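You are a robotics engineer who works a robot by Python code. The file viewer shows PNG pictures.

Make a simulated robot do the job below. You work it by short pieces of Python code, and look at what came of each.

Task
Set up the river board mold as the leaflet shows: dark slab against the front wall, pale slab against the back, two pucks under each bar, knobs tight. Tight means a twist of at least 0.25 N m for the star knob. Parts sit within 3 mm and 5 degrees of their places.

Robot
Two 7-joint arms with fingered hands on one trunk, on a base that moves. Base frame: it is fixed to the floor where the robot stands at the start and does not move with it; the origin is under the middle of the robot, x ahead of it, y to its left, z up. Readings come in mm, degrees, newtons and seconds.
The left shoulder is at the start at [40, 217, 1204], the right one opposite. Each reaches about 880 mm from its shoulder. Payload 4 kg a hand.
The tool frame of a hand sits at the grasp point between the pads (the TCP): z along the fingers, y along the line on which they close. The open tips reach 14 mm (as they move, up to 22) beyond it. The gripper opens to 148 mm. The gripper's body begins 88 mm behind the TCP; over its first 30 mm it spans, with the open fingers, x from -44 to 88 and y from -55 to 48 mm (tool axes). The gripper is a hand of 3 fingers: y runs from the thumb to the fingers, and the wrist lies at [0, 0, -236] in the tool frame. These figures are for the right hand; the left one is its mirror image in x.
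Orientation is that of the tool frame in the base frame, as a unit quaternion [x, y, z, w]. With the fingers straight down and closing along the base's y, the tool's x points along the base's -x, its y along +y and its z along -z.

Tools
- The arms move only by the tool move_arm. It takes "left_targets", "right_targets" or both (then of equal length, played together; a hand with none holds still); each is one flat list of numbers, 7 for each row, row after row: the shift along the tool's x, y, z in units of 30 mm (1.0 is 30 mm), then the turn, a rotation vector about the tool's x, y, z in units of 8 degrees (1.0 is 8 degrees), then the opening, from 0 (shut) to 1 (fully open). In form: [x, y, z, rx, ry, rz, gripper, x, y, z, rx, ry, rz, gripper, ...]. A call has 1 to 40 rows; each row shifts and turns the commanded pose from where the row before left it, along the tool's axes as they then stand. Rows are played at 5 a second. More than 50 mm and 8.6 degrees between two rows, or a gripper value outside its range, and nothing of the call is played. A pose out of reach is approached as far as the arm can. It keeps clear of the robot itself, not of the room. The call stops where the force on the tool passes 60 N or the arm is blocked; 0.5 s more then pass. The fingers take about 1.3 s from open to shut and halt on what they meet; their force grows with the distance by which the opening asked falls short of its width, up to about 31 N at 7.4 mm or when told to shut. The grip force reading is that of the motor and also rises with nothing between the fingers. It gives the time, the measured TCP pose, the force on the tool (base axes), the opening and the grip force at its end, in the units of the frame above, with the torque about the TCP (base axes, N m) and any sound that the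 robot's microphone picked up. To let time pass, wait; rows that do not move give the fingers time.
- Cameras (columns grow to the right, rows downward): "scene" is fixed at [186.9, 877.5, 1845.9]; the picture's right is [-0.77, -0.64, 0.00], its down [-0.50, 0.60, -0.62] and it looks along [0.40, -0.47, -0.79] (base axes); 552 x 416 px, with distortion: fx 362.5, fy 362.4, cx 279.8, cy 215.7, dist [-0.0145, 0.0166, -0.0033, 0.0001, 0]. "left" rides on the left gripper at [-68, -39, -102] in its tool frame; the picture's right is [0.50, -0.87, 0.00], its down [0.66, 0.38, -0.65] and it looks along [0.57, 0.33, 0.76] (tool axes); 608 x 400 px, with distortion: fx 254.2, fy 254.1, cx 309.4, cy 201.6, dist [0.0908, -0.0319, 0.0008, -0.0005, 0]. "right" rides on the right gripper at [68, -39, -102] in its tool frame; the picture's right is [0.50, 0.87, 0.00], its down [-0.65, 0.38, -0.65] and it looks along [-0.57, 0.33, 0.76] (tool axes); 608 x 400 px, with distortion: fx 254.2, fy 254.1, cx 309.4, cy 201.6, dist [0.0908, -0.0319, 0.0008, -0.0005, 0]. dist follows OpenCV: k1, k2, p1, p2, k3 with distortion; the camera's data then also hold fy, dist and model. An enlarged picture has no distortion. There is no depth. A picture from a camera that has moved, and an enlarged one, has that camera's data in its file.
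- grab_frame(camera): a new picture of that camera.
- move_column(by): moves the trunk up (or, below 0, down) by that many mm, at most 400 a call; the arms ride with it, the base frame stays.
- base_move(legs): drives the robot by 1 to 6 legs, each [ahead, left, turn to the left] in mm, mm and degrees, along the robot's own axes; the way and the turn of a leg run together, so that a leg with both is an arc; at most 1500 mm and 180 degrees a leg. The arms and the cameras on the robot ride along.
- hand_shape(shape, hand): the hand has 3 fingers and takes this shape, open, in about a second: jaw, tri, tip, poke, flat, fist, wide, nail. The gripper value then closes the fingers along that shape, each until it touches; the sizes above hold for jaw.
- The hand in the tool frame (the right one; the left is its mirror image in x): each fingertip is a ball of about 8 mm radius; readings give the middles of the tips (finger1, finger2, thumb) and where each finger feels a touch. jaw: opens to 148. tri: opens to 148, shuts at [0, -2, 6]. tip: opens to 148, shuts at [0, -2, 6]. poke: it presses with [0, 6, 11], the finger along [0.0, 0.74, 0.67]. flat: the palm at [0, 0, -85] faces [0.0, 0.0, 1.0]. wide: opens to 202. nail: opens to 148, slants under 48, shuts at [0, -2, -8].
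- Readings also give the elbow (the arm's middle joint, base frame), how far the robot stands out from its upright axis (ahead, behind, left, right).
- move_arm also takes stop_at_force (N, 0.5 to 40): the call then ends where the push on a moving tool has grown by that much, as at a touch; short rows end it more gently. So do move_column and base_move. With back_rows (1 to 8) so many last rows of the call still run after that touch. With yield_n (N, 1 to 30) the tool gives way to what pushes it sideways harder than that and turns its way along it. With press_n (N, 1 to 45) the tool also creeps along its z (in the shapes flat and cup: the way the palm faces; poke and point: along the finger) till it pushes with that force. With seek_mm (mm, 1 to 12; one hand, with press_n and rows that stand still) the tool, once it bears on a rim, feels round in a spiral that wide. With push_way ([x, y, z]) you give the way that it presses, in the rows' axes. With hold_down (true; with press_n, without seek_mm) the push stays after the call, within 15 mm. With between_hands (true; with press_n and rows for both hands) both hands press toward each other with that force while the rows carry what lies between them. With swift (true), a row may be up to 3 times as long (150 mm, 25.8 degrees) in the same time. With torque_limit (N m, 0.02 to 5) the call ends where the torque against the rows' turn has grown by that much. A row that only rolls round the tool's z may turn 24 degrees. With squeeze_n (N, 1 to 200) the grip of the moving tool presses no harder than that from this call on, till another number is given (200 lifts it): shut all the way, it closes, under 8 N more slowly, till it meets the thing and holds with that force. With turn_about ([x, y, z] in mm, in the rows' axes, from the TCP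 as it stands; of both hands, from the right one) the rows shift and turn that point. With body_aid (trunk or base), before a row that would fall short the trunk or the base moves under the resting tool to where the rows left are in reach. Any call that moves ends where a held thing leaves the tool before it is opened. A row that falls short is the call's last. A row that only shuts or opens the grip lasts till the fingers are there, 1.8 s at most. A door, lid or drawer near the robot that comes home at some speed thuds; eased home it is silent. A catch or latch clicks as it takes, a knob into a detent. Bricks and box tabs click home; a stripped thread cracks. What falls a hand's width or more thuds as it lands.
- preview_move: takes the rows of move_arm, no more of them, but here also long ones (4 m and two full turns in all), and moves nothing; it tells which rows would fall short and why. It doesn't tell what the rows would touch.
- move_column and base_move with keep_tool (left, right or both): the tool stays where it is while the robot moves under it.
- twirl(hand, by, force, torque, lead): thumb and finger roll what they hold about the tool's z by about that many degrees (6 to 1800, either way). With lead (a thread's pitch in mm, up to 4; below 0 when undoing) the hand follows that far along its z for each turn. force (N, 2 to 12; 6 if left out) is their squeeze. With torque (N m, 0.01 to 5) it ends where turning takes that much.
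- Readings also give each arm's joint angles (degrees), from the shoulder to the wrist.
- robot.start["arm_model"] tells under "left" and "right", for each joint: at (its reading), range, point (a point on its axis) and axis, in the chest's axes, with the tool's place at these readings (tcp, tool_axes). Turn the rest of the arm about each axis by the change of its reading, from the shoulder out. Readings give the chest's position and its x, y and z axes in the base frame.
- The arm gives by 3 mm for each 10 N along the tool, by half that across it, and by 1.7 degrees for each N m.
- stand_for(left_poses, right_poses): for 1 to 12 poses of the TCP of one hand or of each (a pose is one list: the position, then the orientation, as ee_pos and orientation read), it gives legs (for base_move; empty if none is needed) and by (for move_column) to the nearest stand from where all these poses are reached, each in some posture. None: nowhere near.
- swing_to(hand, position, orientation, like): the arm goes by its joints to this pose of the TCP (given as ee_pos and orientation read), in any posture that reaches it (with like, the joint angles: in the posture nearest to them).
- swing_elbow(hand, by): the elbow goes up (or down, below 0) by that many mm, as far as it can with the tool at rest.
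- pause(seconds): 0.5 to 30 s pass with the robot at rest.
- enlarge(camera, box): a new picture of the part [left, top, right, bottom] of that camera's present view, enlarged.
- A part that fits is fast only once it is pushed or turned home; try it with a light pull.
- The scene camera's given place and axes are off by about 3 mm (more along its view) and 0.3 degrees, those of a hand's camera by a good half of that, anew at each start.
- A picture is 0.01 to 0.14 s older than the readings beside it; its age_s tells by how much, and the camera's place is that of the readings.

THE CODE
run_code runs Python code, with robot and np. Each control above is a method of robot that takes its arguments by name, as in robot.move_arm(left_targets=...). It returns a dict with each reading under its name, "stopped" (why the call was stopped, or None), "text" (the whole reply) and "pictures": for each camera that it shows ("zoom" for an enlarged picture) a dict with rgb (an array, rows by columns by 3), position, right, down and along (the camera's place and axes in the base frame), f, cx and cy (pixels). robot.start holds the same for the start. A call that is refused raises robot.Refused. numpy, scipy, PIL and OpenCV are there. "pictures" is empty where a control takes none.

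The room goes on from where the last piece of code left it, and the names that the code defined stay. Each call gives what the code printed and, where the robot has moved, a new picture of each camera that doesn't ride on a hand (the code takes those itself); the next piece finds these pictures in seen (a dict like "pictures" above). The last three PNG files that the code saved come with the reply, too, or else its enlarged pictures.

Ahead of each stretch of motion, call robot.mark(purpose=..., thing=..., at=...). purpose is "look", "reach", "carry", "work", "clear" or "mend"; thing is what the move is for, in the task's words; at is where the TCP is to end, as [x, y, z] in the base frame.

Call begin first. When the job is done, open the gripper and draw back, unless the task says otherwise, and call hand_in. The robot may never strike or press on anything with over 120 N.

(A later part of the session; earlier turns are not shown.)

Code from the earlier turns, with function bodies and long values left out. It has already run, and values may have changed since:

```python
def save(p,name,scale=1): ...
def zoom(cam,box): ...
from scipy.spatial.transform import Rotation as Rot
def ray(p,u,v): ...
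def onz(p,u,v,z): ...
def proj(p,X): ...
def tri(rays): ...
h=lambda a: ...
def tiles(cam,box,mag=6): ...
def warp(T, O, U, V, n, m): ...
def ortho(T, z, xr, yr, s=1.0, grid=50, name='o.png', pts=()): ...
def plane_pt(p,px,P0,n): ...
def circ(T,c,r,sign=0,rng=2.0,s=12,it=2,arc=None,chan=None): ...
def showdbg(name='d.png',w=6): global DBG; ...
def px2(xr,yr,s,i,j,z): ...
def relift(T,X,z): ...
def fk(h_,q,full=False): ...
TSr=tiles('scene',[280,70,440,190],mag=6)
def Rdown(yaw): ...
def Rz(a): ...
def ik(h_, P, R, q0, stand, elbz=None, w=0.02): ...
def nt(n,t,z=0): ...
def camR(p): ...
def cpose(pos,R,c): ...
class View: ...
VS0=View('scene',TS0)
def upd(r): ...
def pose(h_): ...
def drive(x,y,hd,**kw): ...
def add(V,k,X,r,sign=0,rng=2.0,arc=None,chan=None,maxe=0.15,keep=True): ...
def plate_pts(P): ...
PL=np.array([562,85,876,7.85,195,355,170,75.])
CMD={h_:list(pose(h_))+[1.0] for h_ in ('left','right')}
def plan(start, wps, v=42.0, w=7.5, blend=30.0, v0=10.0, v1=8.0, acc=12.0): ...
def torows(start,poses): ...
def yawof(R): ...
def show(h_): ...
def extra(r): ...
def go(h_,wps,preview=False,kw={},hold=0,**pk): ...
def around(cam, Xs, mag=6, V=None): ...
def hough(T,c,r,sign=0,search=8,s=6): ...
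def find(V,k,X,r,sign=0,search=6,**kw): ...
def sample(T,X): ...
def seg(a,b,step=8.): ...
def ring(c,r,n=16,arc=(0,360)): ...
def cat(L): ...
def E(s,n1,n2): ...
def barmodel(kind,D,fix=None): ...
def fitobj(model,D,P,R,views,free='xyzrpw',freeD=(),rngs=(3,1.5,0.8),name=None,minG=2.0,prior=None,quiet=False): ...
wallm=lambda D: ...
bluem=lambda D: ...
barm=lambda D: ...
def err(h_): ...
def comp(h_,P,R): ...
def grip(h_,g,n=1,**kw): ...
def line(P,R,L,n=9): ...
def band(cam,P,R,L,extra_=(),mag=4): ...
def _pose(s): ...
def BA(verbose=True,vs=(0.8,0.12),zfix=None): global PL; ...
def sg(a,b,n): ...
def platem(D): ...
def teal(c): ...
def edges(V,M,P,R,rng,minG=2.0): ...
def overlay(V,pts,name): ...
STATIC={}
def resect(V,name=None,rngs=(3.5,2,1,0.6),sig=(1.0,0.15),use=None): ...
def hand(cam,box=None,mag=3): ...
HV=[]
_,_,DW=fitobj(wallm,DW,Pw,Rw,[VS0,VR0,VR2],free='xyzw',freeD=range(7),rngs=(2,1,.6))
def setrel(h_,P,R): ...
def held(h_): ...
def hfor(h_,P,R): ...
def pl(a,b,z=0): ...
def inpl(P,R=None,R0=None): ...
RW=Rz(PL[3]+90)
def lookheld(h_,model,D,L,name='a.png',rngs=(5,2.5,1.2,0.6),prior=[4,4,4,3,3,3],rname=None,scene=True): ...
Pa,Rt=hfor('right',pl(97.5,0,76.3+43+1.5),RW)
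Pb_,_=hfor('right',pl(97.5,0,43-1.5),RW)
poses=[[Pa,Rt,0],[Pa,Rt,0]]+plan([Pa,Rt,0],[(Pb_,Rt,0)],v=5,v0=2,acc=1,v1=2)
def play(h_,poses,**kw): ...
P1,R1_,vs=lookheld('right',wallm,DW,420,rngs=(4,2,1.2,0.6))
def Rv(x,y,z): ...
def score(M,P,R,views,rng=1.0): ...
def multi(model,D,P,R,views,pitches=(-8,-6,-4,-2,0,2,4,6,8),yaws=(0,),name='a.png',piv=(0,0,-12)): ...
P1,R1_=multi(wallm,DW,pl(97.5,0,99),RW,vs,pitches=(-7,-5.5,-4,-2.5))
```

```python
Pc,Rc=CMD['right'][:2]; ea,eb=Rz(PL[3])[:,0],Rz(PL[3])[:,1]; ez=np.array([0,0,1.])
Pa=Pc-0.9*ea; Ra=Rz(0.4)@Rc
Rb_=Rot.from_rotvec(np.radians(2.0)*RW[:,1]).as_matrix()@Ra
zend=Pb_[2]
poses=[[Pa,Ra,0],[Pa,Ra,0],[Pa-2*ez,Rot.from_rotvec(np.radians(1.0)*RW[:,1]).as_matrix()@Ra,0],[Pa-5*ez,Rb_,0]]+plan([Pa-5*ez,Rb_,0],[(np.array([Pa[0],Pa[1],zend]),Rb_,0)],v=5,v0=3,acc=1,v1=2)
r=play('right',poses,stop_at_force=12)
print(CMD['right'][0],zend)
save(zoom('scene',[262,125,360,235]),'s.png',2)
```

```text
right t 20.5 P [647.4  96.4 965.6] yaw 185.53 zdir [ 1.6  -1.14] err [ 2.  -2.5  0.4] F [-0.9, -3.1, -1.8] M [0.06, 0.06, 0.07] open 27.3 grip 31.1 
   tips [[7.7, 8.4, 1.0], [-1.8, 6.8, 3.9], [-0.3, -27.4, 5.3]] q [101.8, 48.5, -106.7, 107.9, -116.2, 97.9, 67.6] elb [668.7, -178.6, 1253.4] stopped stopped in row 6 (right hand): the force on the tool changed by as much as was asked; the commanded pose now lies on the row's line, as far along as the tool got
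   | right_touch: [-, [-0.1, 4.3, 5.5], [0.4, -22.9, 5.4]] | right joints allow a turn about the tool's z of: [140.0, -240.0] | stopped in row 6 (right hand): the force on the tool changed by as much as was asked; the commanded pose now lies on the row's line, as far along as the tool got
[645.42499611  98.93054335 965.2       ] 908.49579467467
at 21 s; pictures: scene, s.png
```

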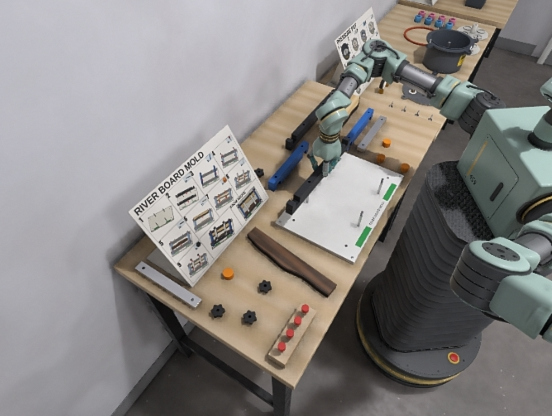

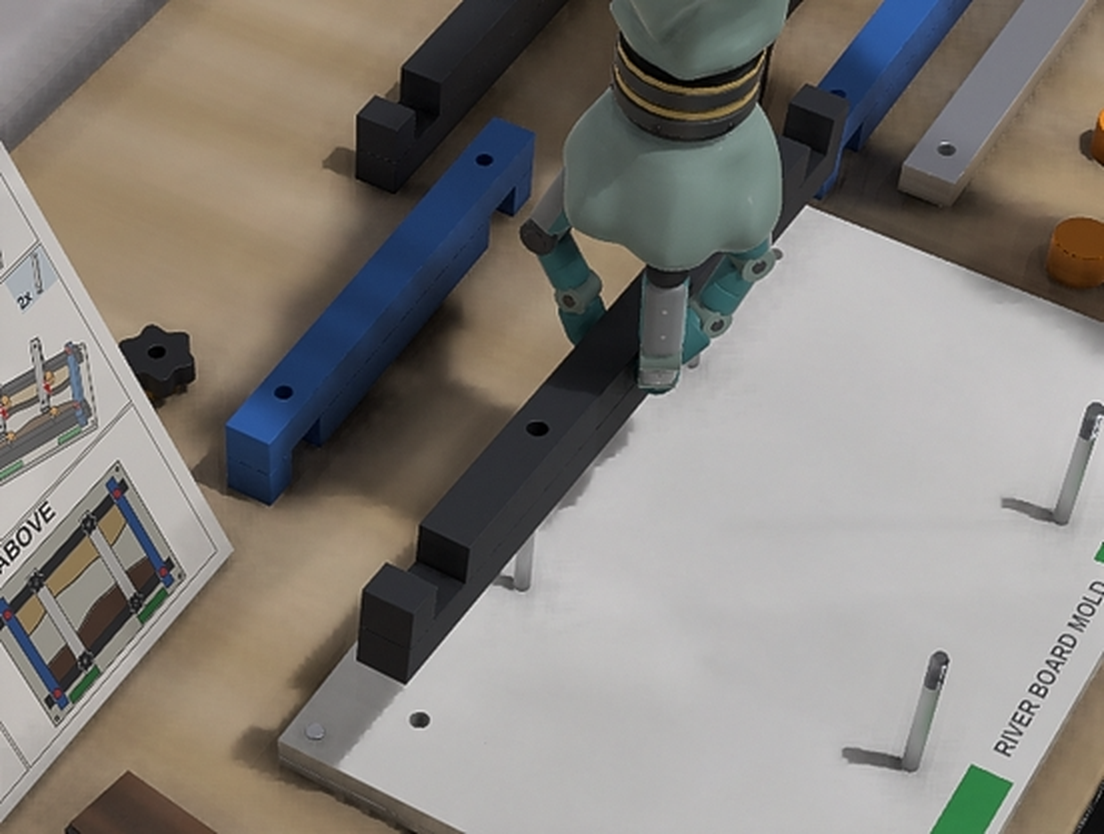

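```python
print(np.degrees(Rb_[:2,2]),yawof(Rb_))
CMD['right']=[np.array([Pa[0],Pa[1],964.0]),Rb_,0]
def look2(h_,model,D,P,R,L,**kw):
    V=hand(h_); resect(V); vs=[V,band('scene',P,R,L,mag=6)]
    P,R=multi(model,D,P,R,vs,**kw); return P,R,vs
P1,R1_,vs=look2('right',wallm,DW,P1,R1_,420,pitches=(-1.5,0,1.5))
for s in (1,-1): print('bottom hole',inpl(P1+R1_@np.array([85*s,0,-43])),'top',inpl(P1+R1_@np.array([85*s,0,0])))
def truetool(V):
    pos,R=V.pose(); Rc=camR(dict(right=[.5003,.8659,0],down=[-.6541,.3782,-.6551],along=[-.5673,.3275,.7555])) if V.cam=='right' else None
    Rt=R@Rc.T; return pos-Rt@np.array([68,-39,-102.]),Rt
for V in HV:
    p,r=truetool(V); print('true-cmd',(p-V.cmd[0]).round(2),np.degrees(Rot.from_matrix(r@V.cmd[1].T).as_rotvec()).round(2),' true-read',(p-V.read[0]).round(2),np.degrees(Rot.from_matrix(r@V.read[1].T).as_rotvec()).round(2))
save(zoom('scene',[290,175,325,205]),'s.png',2)
```

```text
[ 1.26685365 -1.85836558] 186.0271920401719
resect right [-0.93  0.76  0.6  -0.09 -0.07  0.06] sd [0.31 0.18 0.18 0.03 0.05 0.02] 78 69 0.44
[(216, 1.5), (216, -1.5), (215, 0)]
fit P [657.39  96.42 973.61] zyx [97.62 -3.94 -0.63] D [419.7   24.87  43.14 170.05   4.77 164.3  190.86] 
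   sd [0.05 0.02 0.04 0.04 0.02 0.01] [('right', 106, 100, 0.61), ('scene', 120, 116, 0.71)]
in plate frame (array([97.56, -2.46, 95.99]), array([89.65, -3.94, -0.63]))
bottom hole [98.56 85.29 58.94] top [ 98.07  82.34 101.83]
bottom hole [ 97.53 -84.3   47.26] top [ 97.04 -87.25  90.16]
true-cmd [-1.58 -0.38  2.24] [-0.07 -0.07 -0.19]  true-read [-1.18  0.95  1.92] [ 0.02 -0.15  0.03]
true-cmd [0.04 0.42 3.23] [-0.   -0.16  0.03]  true-read [-1.69  1.61  0.75] [-0.03 -0.15 -0.05]
true-cmd [-0.44  0.11  3.32] [-0.   -0.1   0.01]  true-read [-2.32  1.38  1.05] [-0.22 -0.17  0.15]
true-cmd [ 0.19 -1.15  0.94] [ 0.17  0.06 -0.37]  true-read [-1.48  1.78  0.94] [-0.09 -0.13 -0.14]
true-cmd [ 0.43 -1.25  1.7 ] [ 0.65 -0.39 -0.53]  true-read [-2.43  1.15  0.1 ] [-0.08 -0.05 -0.05]
at 21 s; pictures: a.png, s.png
```

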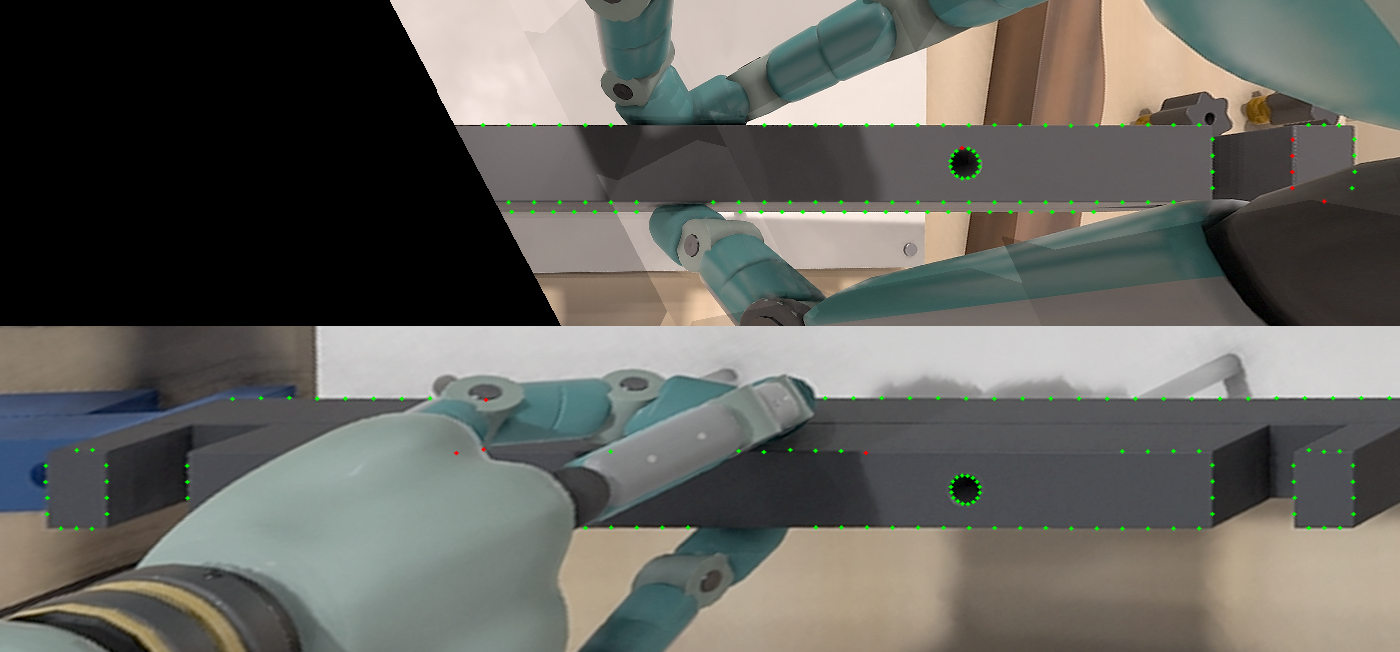

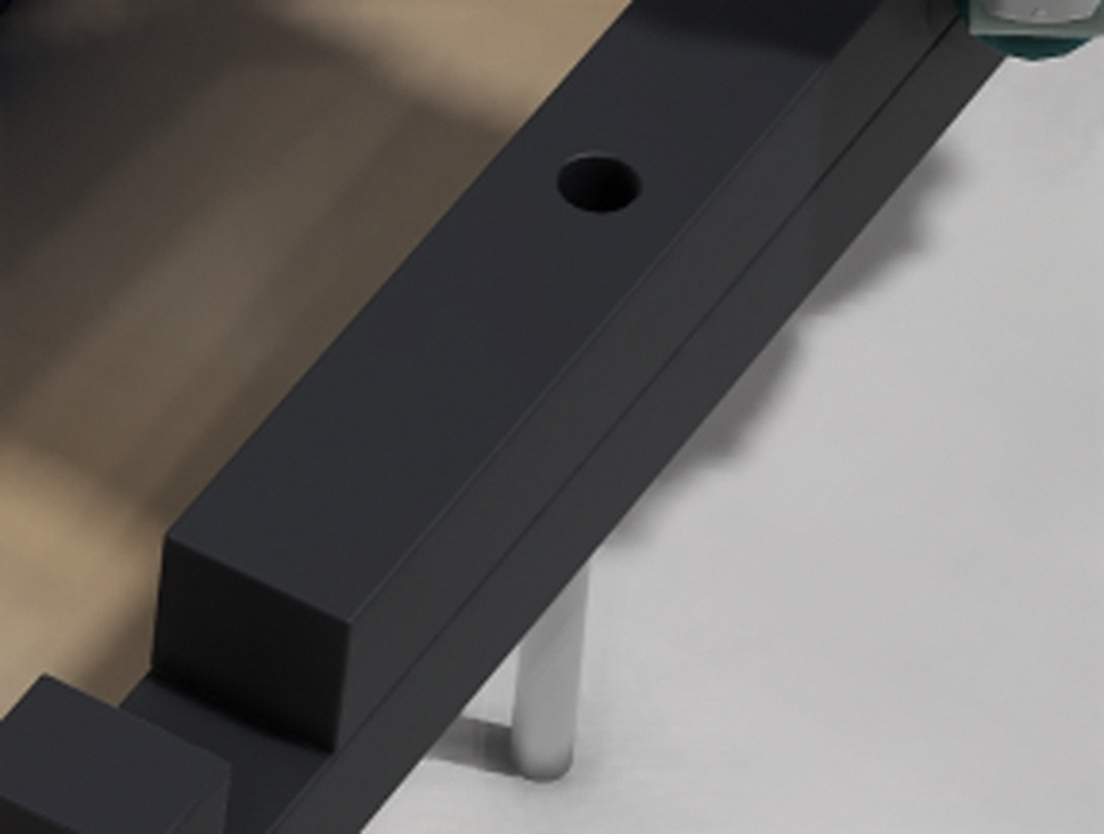

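```python
robot.mark(purpose='mend',thing='long wall',at=Pb_.tolist())
Pc,Rc=CMD['right'][:2]
def rot(ax,deg): return Rot.from_rotvec(np.radians(deg)*np.array(ax)).as_matrix()
poses=[[Pc-0.8*ea,rot(eb,0.8)@Rc,0],[Pc-1.6*ea-0.3*ez,rot(eb,1.6)@Rc,0],[Pc-1.8*ea-1.0*ez,rot(eb,2)@Rc,0]]
poses+=[poses[-1]]*2
r=play('right',poses)
P1,R1_,vs=look2('right',wallm,DW,P1,R1_,420,pitches=(0,2,4))
for s in (1,-1): print('bottom hole',inpl(P1+R1_@np.array([85*s,0,-43])),'top',inpl(P1+R1_@np.array([85*s,0,0])))
```

```text
right t 22.2 P [646.   98.8 964.5] yaw 185.99 zdir [-0.55 -1.81] err [3.2 0.2 1.5] F [3.7, -0.4, -3.6] M [0.01, -0.06, 0.11] open 27.2 grip 30.9 
   tips [[7.0, 7.5, -0.3], [-2.1, 5.6, 5.0], [0.0, -28.4, 4.9]] q [101.4, 47.9, -106.5, 106.1, -114.2, 98.3, 65.4] elb [669.3, -170.9, 1245.8] stopped None
   | left_mean force: [0.28, -0.03, 0.07] | right_mean force: [3.14, 0.37, -4.39] | right_touch: [-, [-1.1, 2.2, 3.8], [0.6, -24.3, 4.6]] | right joints allow a turn about the tool's z of: [140.0, -240.0]
resect right [ 0.61  0.61 -0.27 -0.   -0.09  0.01] sd [0.35 0.31 0.21 0.05 0.06 0.03] 72 66 0.54
[(221, 4), (126, 2), (95, 0)]
fit P [655.99 100.25 971.92] zyx [97.96  1.83  0.04] D [419.7   24.87  43.14 170.05   4.77 164.3  190.86] 
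   sd [0.04 0.02 0.03 0.04 0.01 0.01] [('right', 105, 98, 0.38), ('scene', 133, 132, 0.51)]
in plate frame (array([96.7 ,  1.53, 94.3 ]), array([89.99,  1.83,  0.04]))
bottom hole [96.67 85.11 48.61] top [96.71 86.48 91.59]
bottom hole [ 96.65 -84.8   54.03] top [ 96.69 -83.43  97.01]
at 22 s; pictures: scene, a.png
```

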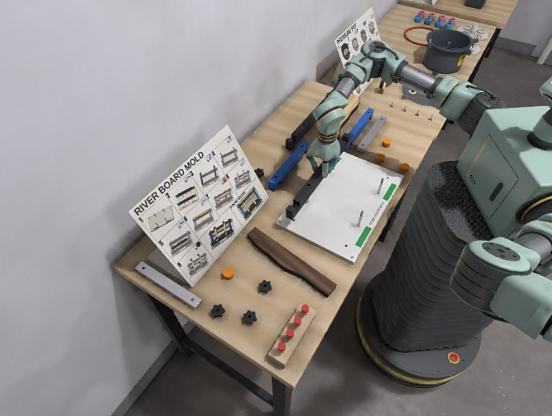

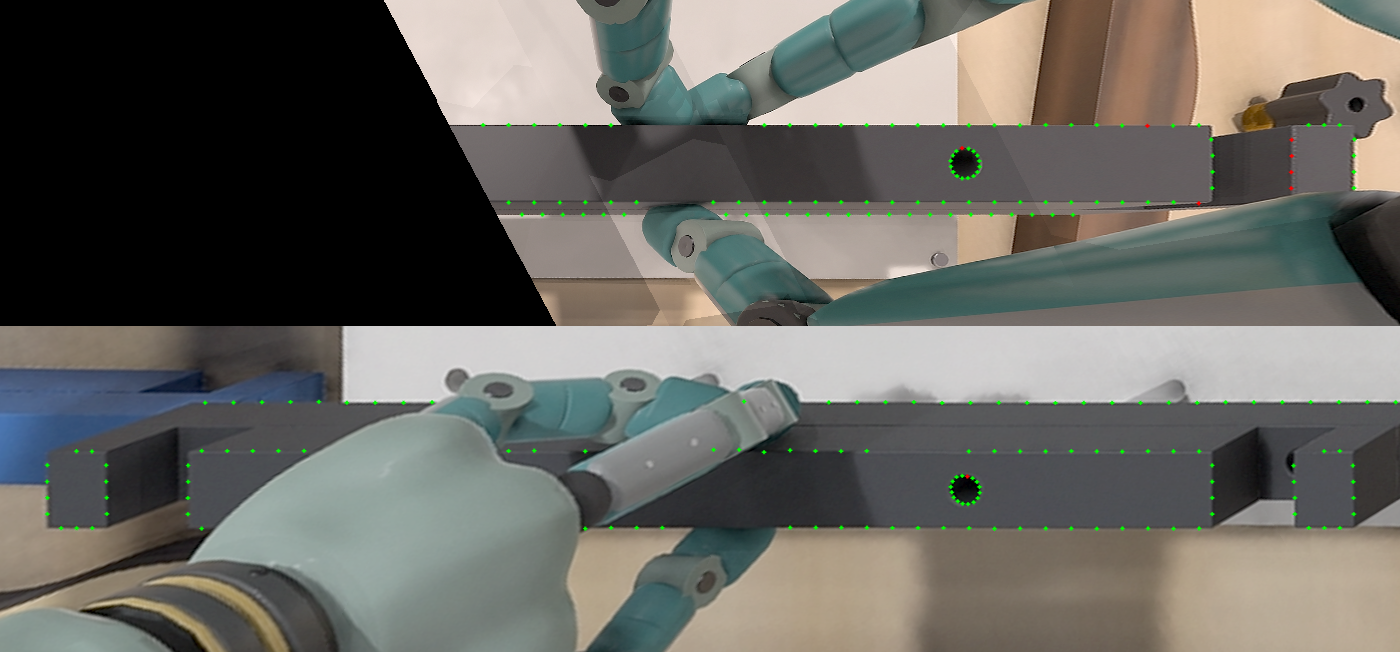

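```python
robot.mark(purpose='carry',thing='long wall',at=Pb_.tolist())
Pc=CMD['right'][0]; Pn=Pb_-0.3*ea; Rn=Rz(0.2)@Rt
Pm=np.array([Pn[0],Pn[1],Pc[2]-3])
poses=[[Pm,Rn,0]]+plan([Pm,Rn,0],[(Pn,Rn,0)],v=5,v0=4,acc=1,v1=2)
r=play('right',poses,stop_at_force=10)
Pq,Rq=pl(97.5,0,43),RW
Vs=band('scene',Pq,Rq,420,mag=6); P1,R1_,_=fitobj(wallm,DW,Pq,Rq,[Vs],prior=[2,2,2,1,1,1],name='a.png'); print(inpl(P1,R1_))
```

```text
right t 25.7 P [645.6  97.4 914.5] yaw 185.68 zdir [0.89 0.13] err [ 0.5 -1.5  0. ] F [-0.3, -2.3, -0.7] M [-0.02, 0.07, 0.09] open 27.2 grip 30.5 
   tips [[7.0, 7.5, -0.3], [-2.1, 5.6, 5.0], [0.0, -28.4, 4.9]] q [94.7, 48.8, -106.5, 107.4, -119.4, 91.6, 70.6] elb [674.4, -178.0, 1217.1] stopped stopped in row 13 (right hand): the force on the tool changed by as much as was asked; the commanded pose now lies on the row's line, as far along as the tool got
   | right_touch: [-, [-1.4, 4.1, 5.3], [0.4, -22.7, 4.7]] | right joints allow a turn about the tool's z of: [130.0, -250.0] | stopped in row 13 (right hand): the force on the tool changed by as much as was asked; the commanded pose now lies on the row's line, as far along as the tool got
fit P [663.71  88.67 907.99] zyx [97.29  0.94 -0.04] D [419.7   24.87  43.14 170.05   4.77 164.3  190.86] 
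   sd [1.73 0.86 2.12 0.17 0.15 0.06] [('scene', 132, 119, 0.62)]
(array([102.74, -11.01,  30.37]), array([89.32,  0.94, -0.04]))
at 26 s; pictures: scene, a.png
```

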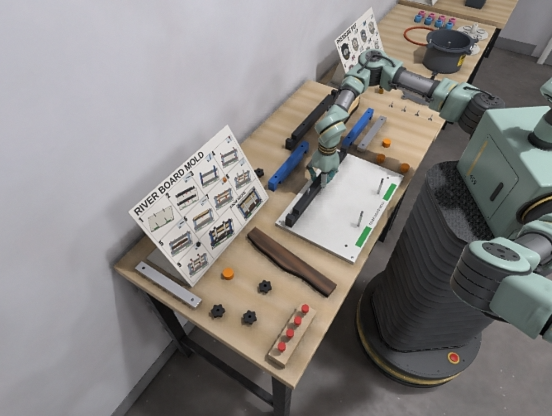

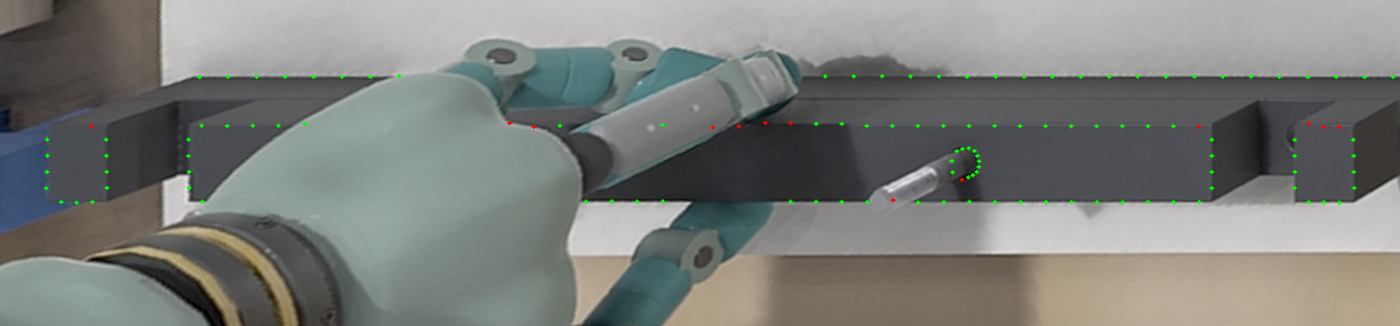

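```python
V=hand('right'); resect(V,'r.png')
P1,R1_,_=fitobj(wallm,DW,Pq,Rq,[V,Vs],prior=[2,2,2,1,1,1],name='a.png'); print(inpl(P1,R1_))
p,r=truetool(V); print(p-CMD['right'][0],p-pose('right')[0])
```

```text
resect right [-0.07  1.23  0.06  0.04 -0.05 -0.07] sd [0.33 0.19 0.28 0.03 0.06 0.03] 70 60 0.4
fit P [656.64  99.66 921.8 ] zyx [97.63 -0.01 -0.79] D [419.7   24.87  43.14 170.05   4.77 164.3  190.86] 
   sd [0.05 0.02 0.04 0.05 0.02 0.01] [('right', 105, 84, 0.54), ('scene', 132, 105, 0.84)]
(array([97.26,  0.86, 44.18]), array([89.66, -0.01, -0.79]))
[-0.90444867  0.58582661 -0.03909226] [-1.37655475  2.07477321 -0.03909226]
at 26 s; pictures: r.png, a.png
```

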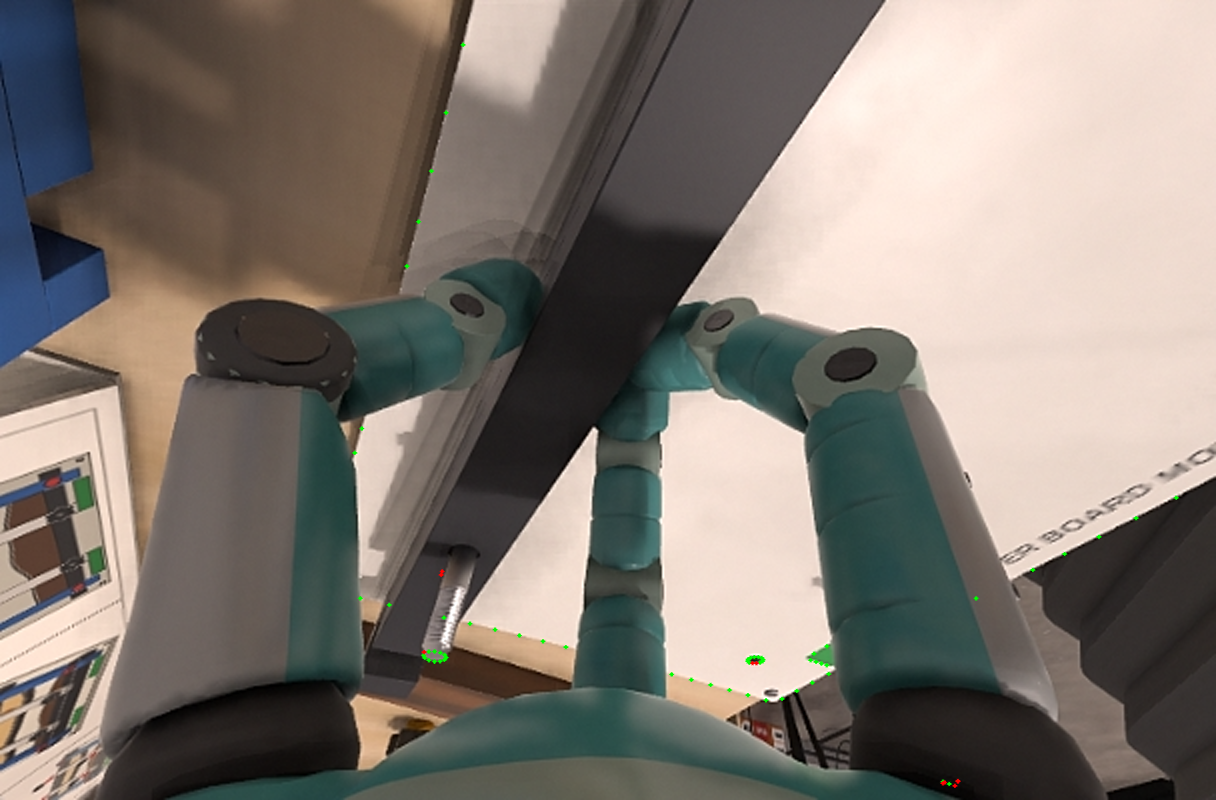

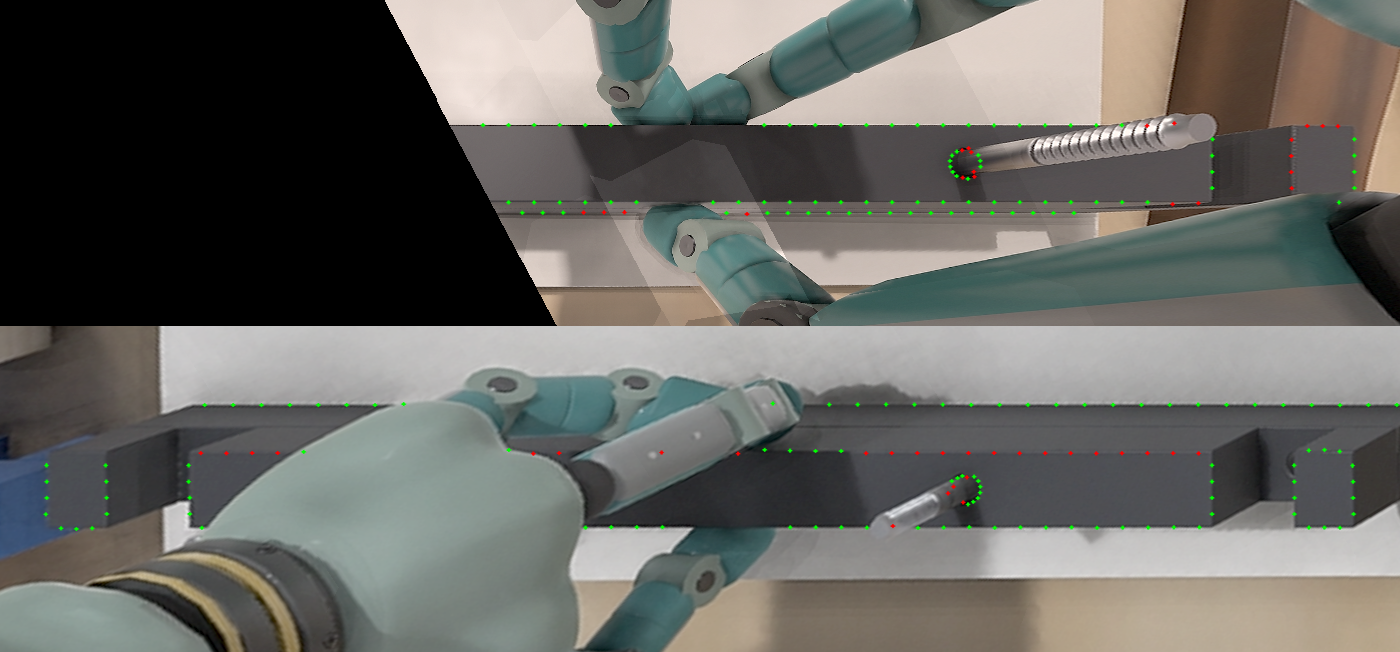

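```python
DW[2]=43.6
CMD['right'][0][2]=911.0
Pw2=np.array([908.,-205,903.5]); Rw2=Rz(98)
Vs=band('scene',Pw2,Rw2,420,mag=6)
Vold=View('scene',TSr)
a_=find(Vold,'w2L',[897,-120,903.5],4.8,1,search=10,keep=False); b_=find(Vold,'w2R',[921,-288,903.5],4.8,1,search=10,keep=False); DBG=[]
d=a_-b_; Pw2=(a_+b_)/2; Rw2=Rz(np.degrees(np.arctan2(d[1],d[0])))
Pw2,Rw2,_=fitobj(wallm,DW,Pw2,Rw2,[Vold,VS0],free='xyw',rngs=(2,1,.6))
FREE={'right':np.array([0,0.2,3.2]),'left':np.array([0,0,0.])}
def ang(R): return np.degrees(np.arctan2(R[1,0],R[0,0]))
R_=Rdown(ang(Rw2)+90); G=Pw2+R_[:,1]*8.7; G[2]=903.5-14+6; Gc=G-FREE['right']
P0=CMD['right'][0]
path=[(P0+[0,0,85],None,56/148),(Gc+[-10,10,75],R_,56/148),(Gc+[0,0,35],R_,56/148),(Gc,R_,56/148)]
go('right',path,preview=True,blend=35)
```

```text
scene w2L [ 900.66 -124.53  903.5 ] r 4.74 e 0.128 
scene w2R [ 924.85 -292.75  903.5 ] r 4.71 e 0.097 
fit P [ 912.5  -208.52  903.5 ] zyx [98.14  0.    0.  ] D [419.7   24.87  43.6  170.05   4.77 164.3  190.86] 
   sd [0.06 0.02 0.01] [('scene', 186, 143, 0.74), ('scene', 188, 134, 0.71)]
17 every row is in reach
right fingertips at the last pose, as now bent (base frame): [[898.0, -218.0, 894.0], [898.0, -209.0, 889.0], [932.0, -207.0, 889.0]]
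at 26 s; pictures: scene, 407_zoom.png, 408_zoom.png, 409_zoom.png
```

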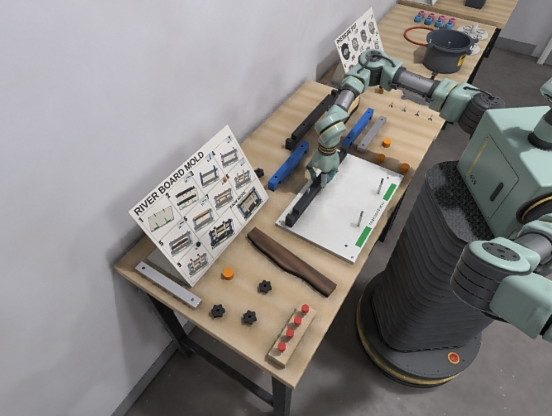

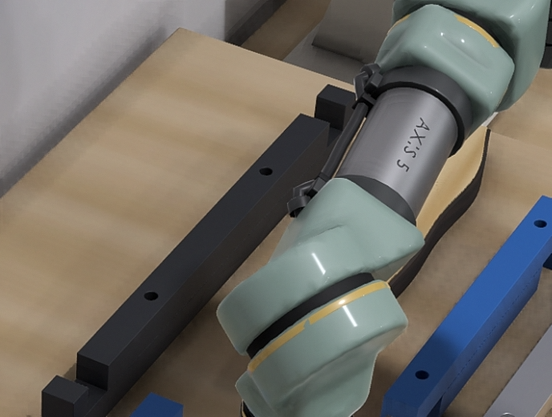

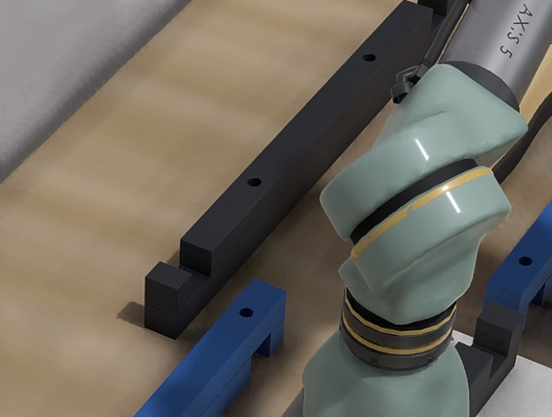

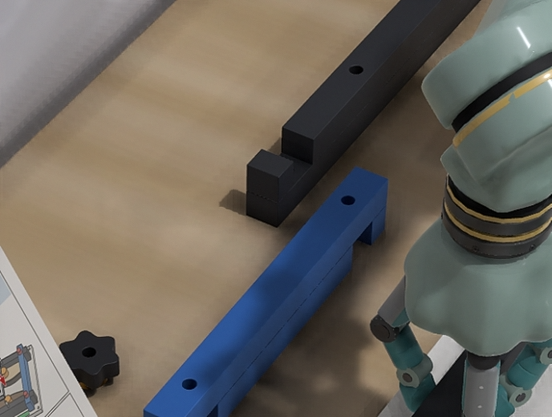

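```python
robot.mark(purpose='clear',thing='long wall',at=(P0+[0,0,85]).tolist())
grip('right',56/148)
robot.mark(purpose='reach',thing='second long wall',at=G.tolist())
go('right',path,blend=35,v1=5,acc=10)
V=hand('right'); 
def toolrel(V,P,R=None):
    p,r=truetool(V); return (r.T@(P-p)).round(2)
P2,R2,_=fitobj(wallm,DW,Pw2,Rw2,[V],free='xyzw',rngs=(4,2,1,.6),name='a.png'); print(toolrel(V,P2))
save(V.full,'r.png',2)
Vs=band('scene',Pq,Rq,420,mag=6); P1,R1_,_=fitobj(wallm,DW,pl(97.5,0,44),RW,[Vs],free='xyw',name='b.png'); print(inpl(P1,R1_))
```

```text
right t 27.2 P [644.1 100.1 913. ] yaw 185.68 zdir [0.97 0.05] err [-1.   1.2  2. ] F [-0.8, -0.7, -0.9] M [-0.01, -0.02, 0.01] open 57.0 grip 0.0 
   tips [[30.0, 17.2, 4.2], [-30.6, 18.7, 4.7], [0.9, -35.8, 5.4]] q [94.7, 48.6, -106.4, 107.3, -119.3, 91.6, 70.7] elb [670.1, -173.2, 1215.0] stopped None
   | left_mean force: [-0.01, 0.04, 0.06] | right_mean force: [-0.13, -1.07, 0.03] | right joints allow a turn about the tool's z of: [130.0, -250.0]
right t 31.7 P [ 903.3 -209.2  894. ] yaw 188.11 zdir [-0.17  0.15] err [-0.6  0.7  1.7] F [0.0, 0.3, -0.1] M [-0.02, -0.01, 0.01] open 56.6 grip 0.1 
   tips [[30.5, 18.0, 5.3], [-30.6, 18.7, 4.7], [0.9, -35.8, 5.4]] q [93.1, 70.0, -112.7, 54.3, -103.2, 88.7, -6.8] elb [644.9, -308.8, 1201.1] stopped None
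   | right joints allow a turn about the tool's z of: [180.0, -160.0]
fit P [ 913.02 -208.2   904.58] zyx [98.1  0.   0. ] D [419.7   24.87  43.6  170.05   4.77 164.3  190.86] 
   sd [0.17 0.03 0.08 0.01] [('right', 113, 95, 0.32)]
[  1.46 -10.24  -8.63]
fit P [657.5   99.74 921.62] zyx [97.64  0.    0.  ] D [419.7   24.87  43.6  170.05   4.77 164.3  190.86] 
   sd [0.07 0.03 0.02] [('scene', 190, 118, 1.6)]
(array([98.13,  0.81, 44.  ]), array([89.67,  0.  ,  0.  ]))
at 32 s; pictures: scene, a.png, r.png, b.png
```

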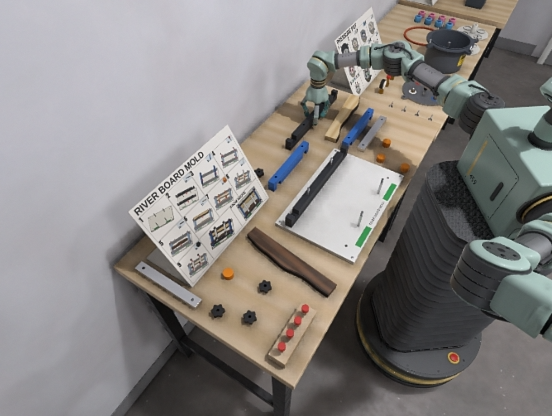

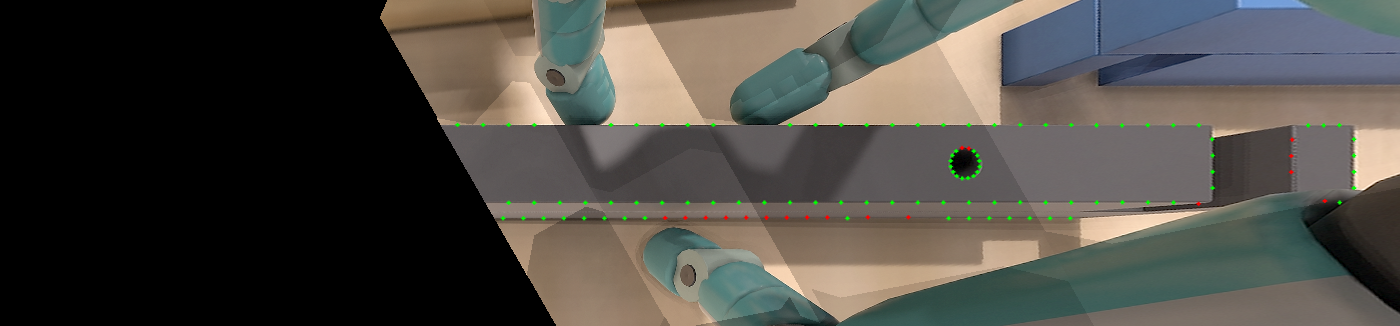

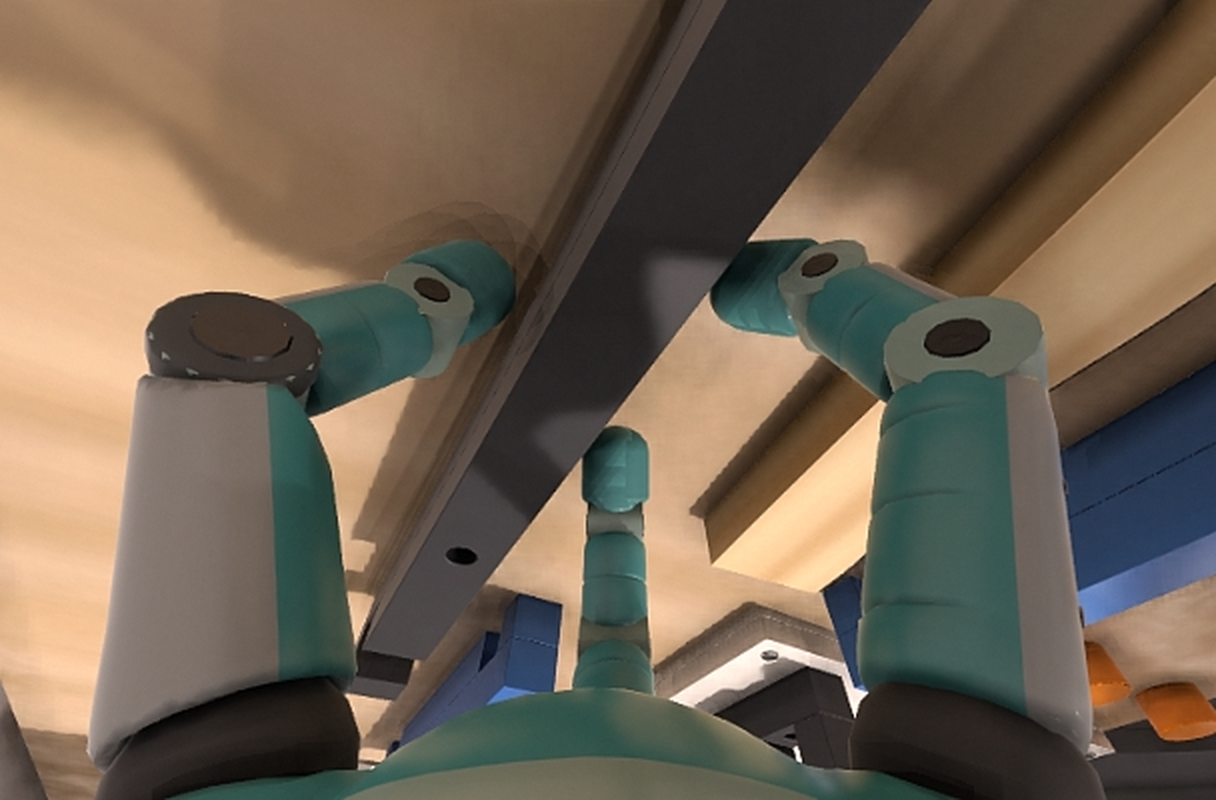

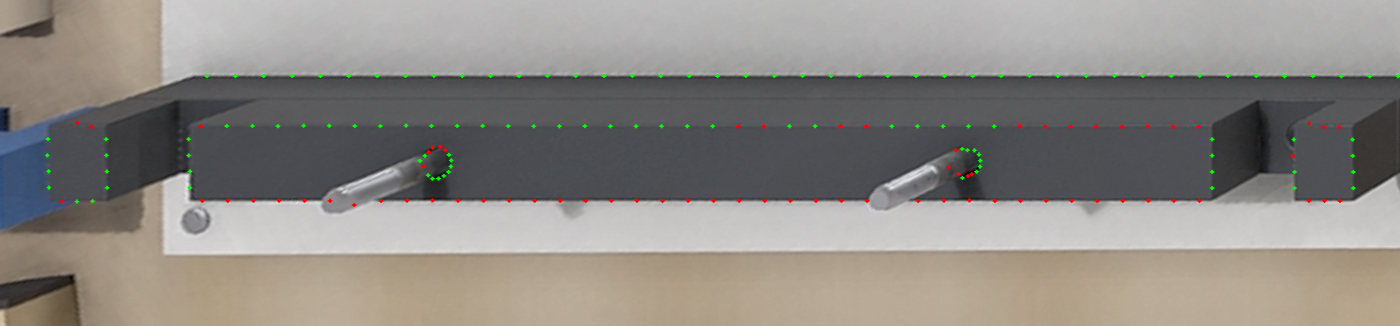

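```python
r=grip('right',30/148)
V=hand('right'); P2,R2,_=fitobj(wallm,DW,P2,R2,[V],free='xyzw',rngs=(4,2,1,.6),name='a.png'); print(toolrel(V,P2))
```

```text
right t 33.2 P [ 903.  -209.3  893.6] yaw 188.11 zdir [-0.17  0.15] err [-0.9  0.6  1.3] F [-1.2, -0.3, -0.4] M [0.03, -0.01, 0.02] open 32.9 grip 18.1 
   tips [[5.9, 10.0, -0.3], [-5.6, 9.6, 0.2], [-0.2, -24.7, 4.9]] q [93.0, 70.0, -112.7, 54.4, -103.2, 88.6, -6.8] elb [644.9, -308.8, 1201.1] stopped None
   | left_mean force: [0.0, -0.14, -0.07] | right_mean force: [0.09, -0.16, 0.15] | right_touch: [[5.3, 4.8, 1.9], [-4.7, 5.2, 2.1], [0.3, -20.4, 4.6]] | right joints allow a turn about the tool's z of: [180.0, -160.0]
fit P [ 912.03 -208.72  904.85] zyx [98.  0.  0.] D [419.7   24.87  43.6  170.05   4.77 164.3  190.86] 
   sd [0.19 0.04 0.1  0.02] [('right', 98, 79, 0.58)]
[ 1.87 -9.55 -9.18]
at 33 s; pictures: scene, a.png
```

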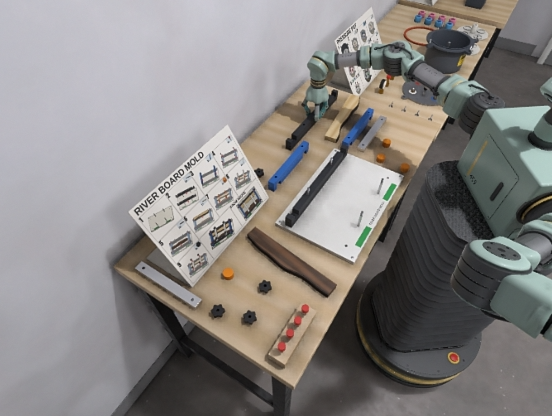

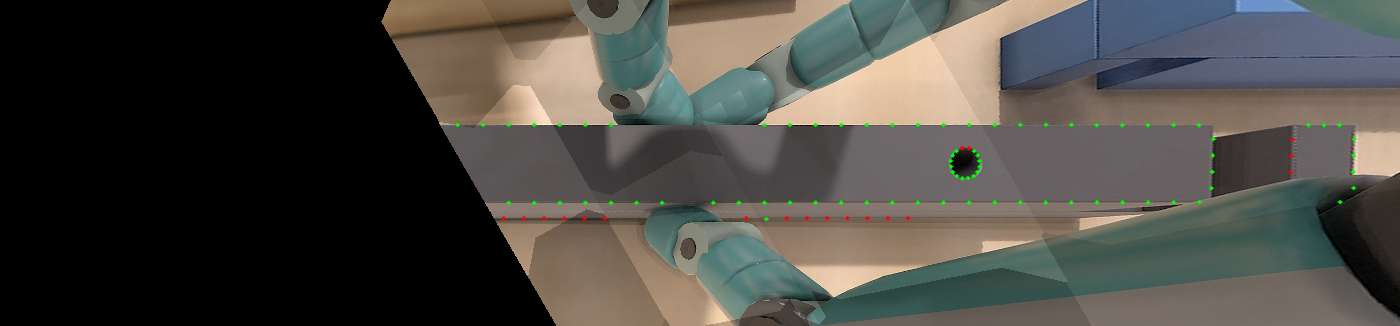

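```python
g=30/148
setrel('right',np.array([912.3,-208.6,903.6]),R2)
Pt,Rt=hfor('right',pl(-97.5,0,76.3+44+6),RW); P0=CMD['right'][0]
robot.mark(purpose='carry',thing='second long wall',at=hfor('right',pl(-97.5,0,44),RW)[0].tolist())
path=[(P0+[0,0,135],None,g),(Pt+[0,0,22],Rt,g),(Pt,Rt,g)]
go('right',path,v=32,v0=4,acc=7,v1=3,blend=35,hold=1)
STATIC['back']=(wallm(DW),P1,R1_)
P2,R2,vs=lookheld('right',wallm,DW,420,rname='r.png')
def holes(P,R,hs=85,H=44):
    for s in (1,-1): print('  bottom hole',inpl(P+R@np.array([hs*s,0,-H])),'top',inpl(P+R@np.array([hs*s,0,0])))
holes(P2,R2)
```

```text
rel [ -0.14  -8.52 -11.3 ]
right t 39.5 P [454.5  70.4 995. ] yaw 188.11 zdir [-0.16 -0.01] err [-1.  -0.1  2.4] F [-0.4, -0.2, -3.5] M [0.0, 0.03, 0.0] open 33.1 grip 12.7 
   tips [[11.7, 9.3, 3.1], [-13.6, 9.5, 3.2], [-0.3, -25.9, 6.0]] q [102.8, 38.9, -98.3, 140.0, -114.1, 98.8, 106.4] elb [660.4, -118.5, 1268.8] stopped None
   | right_touch: [[12.7, 3.1, 2.1], [-14.1, 3.6, 3.1], [0.9, -22.4, 5.6]] | right joints allow a turn about the tool's z of: [100.0, -280.0]
resect right [ 1.43  2.64 -1.1   0.28 -0.12  0.15] sd [0.32 0.42 0.68 0.09 0.1  0.06] 53 43 0.64
fit P [ 463.16   71.25 1004.96] zyx [98.14 -0.97 -0.09] D [419.7   24.87  43.6  170.05   4.77 164.3  190.86] 
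   sd [0.06 0.03 0.06 0.05 0.02 0.01] [('right', 105, 91, 0.63), ('scene', 107, 78, 1.25)]
rel [  0.31  -7.73 -12.34]
in plate frame (array([-98.29,  -0.46, 127.34]), array([90.17, -0.97, -0.09]))
  bottom hole [-98.48  85.28  84.79] top [-98.54  84.53 128.79]
  bottom hole [-97.98 -84.7   81.9 ] top [-98.04 -85.44 125.9 ]
at 40 s; pictures: scene, r.png, a.png
```

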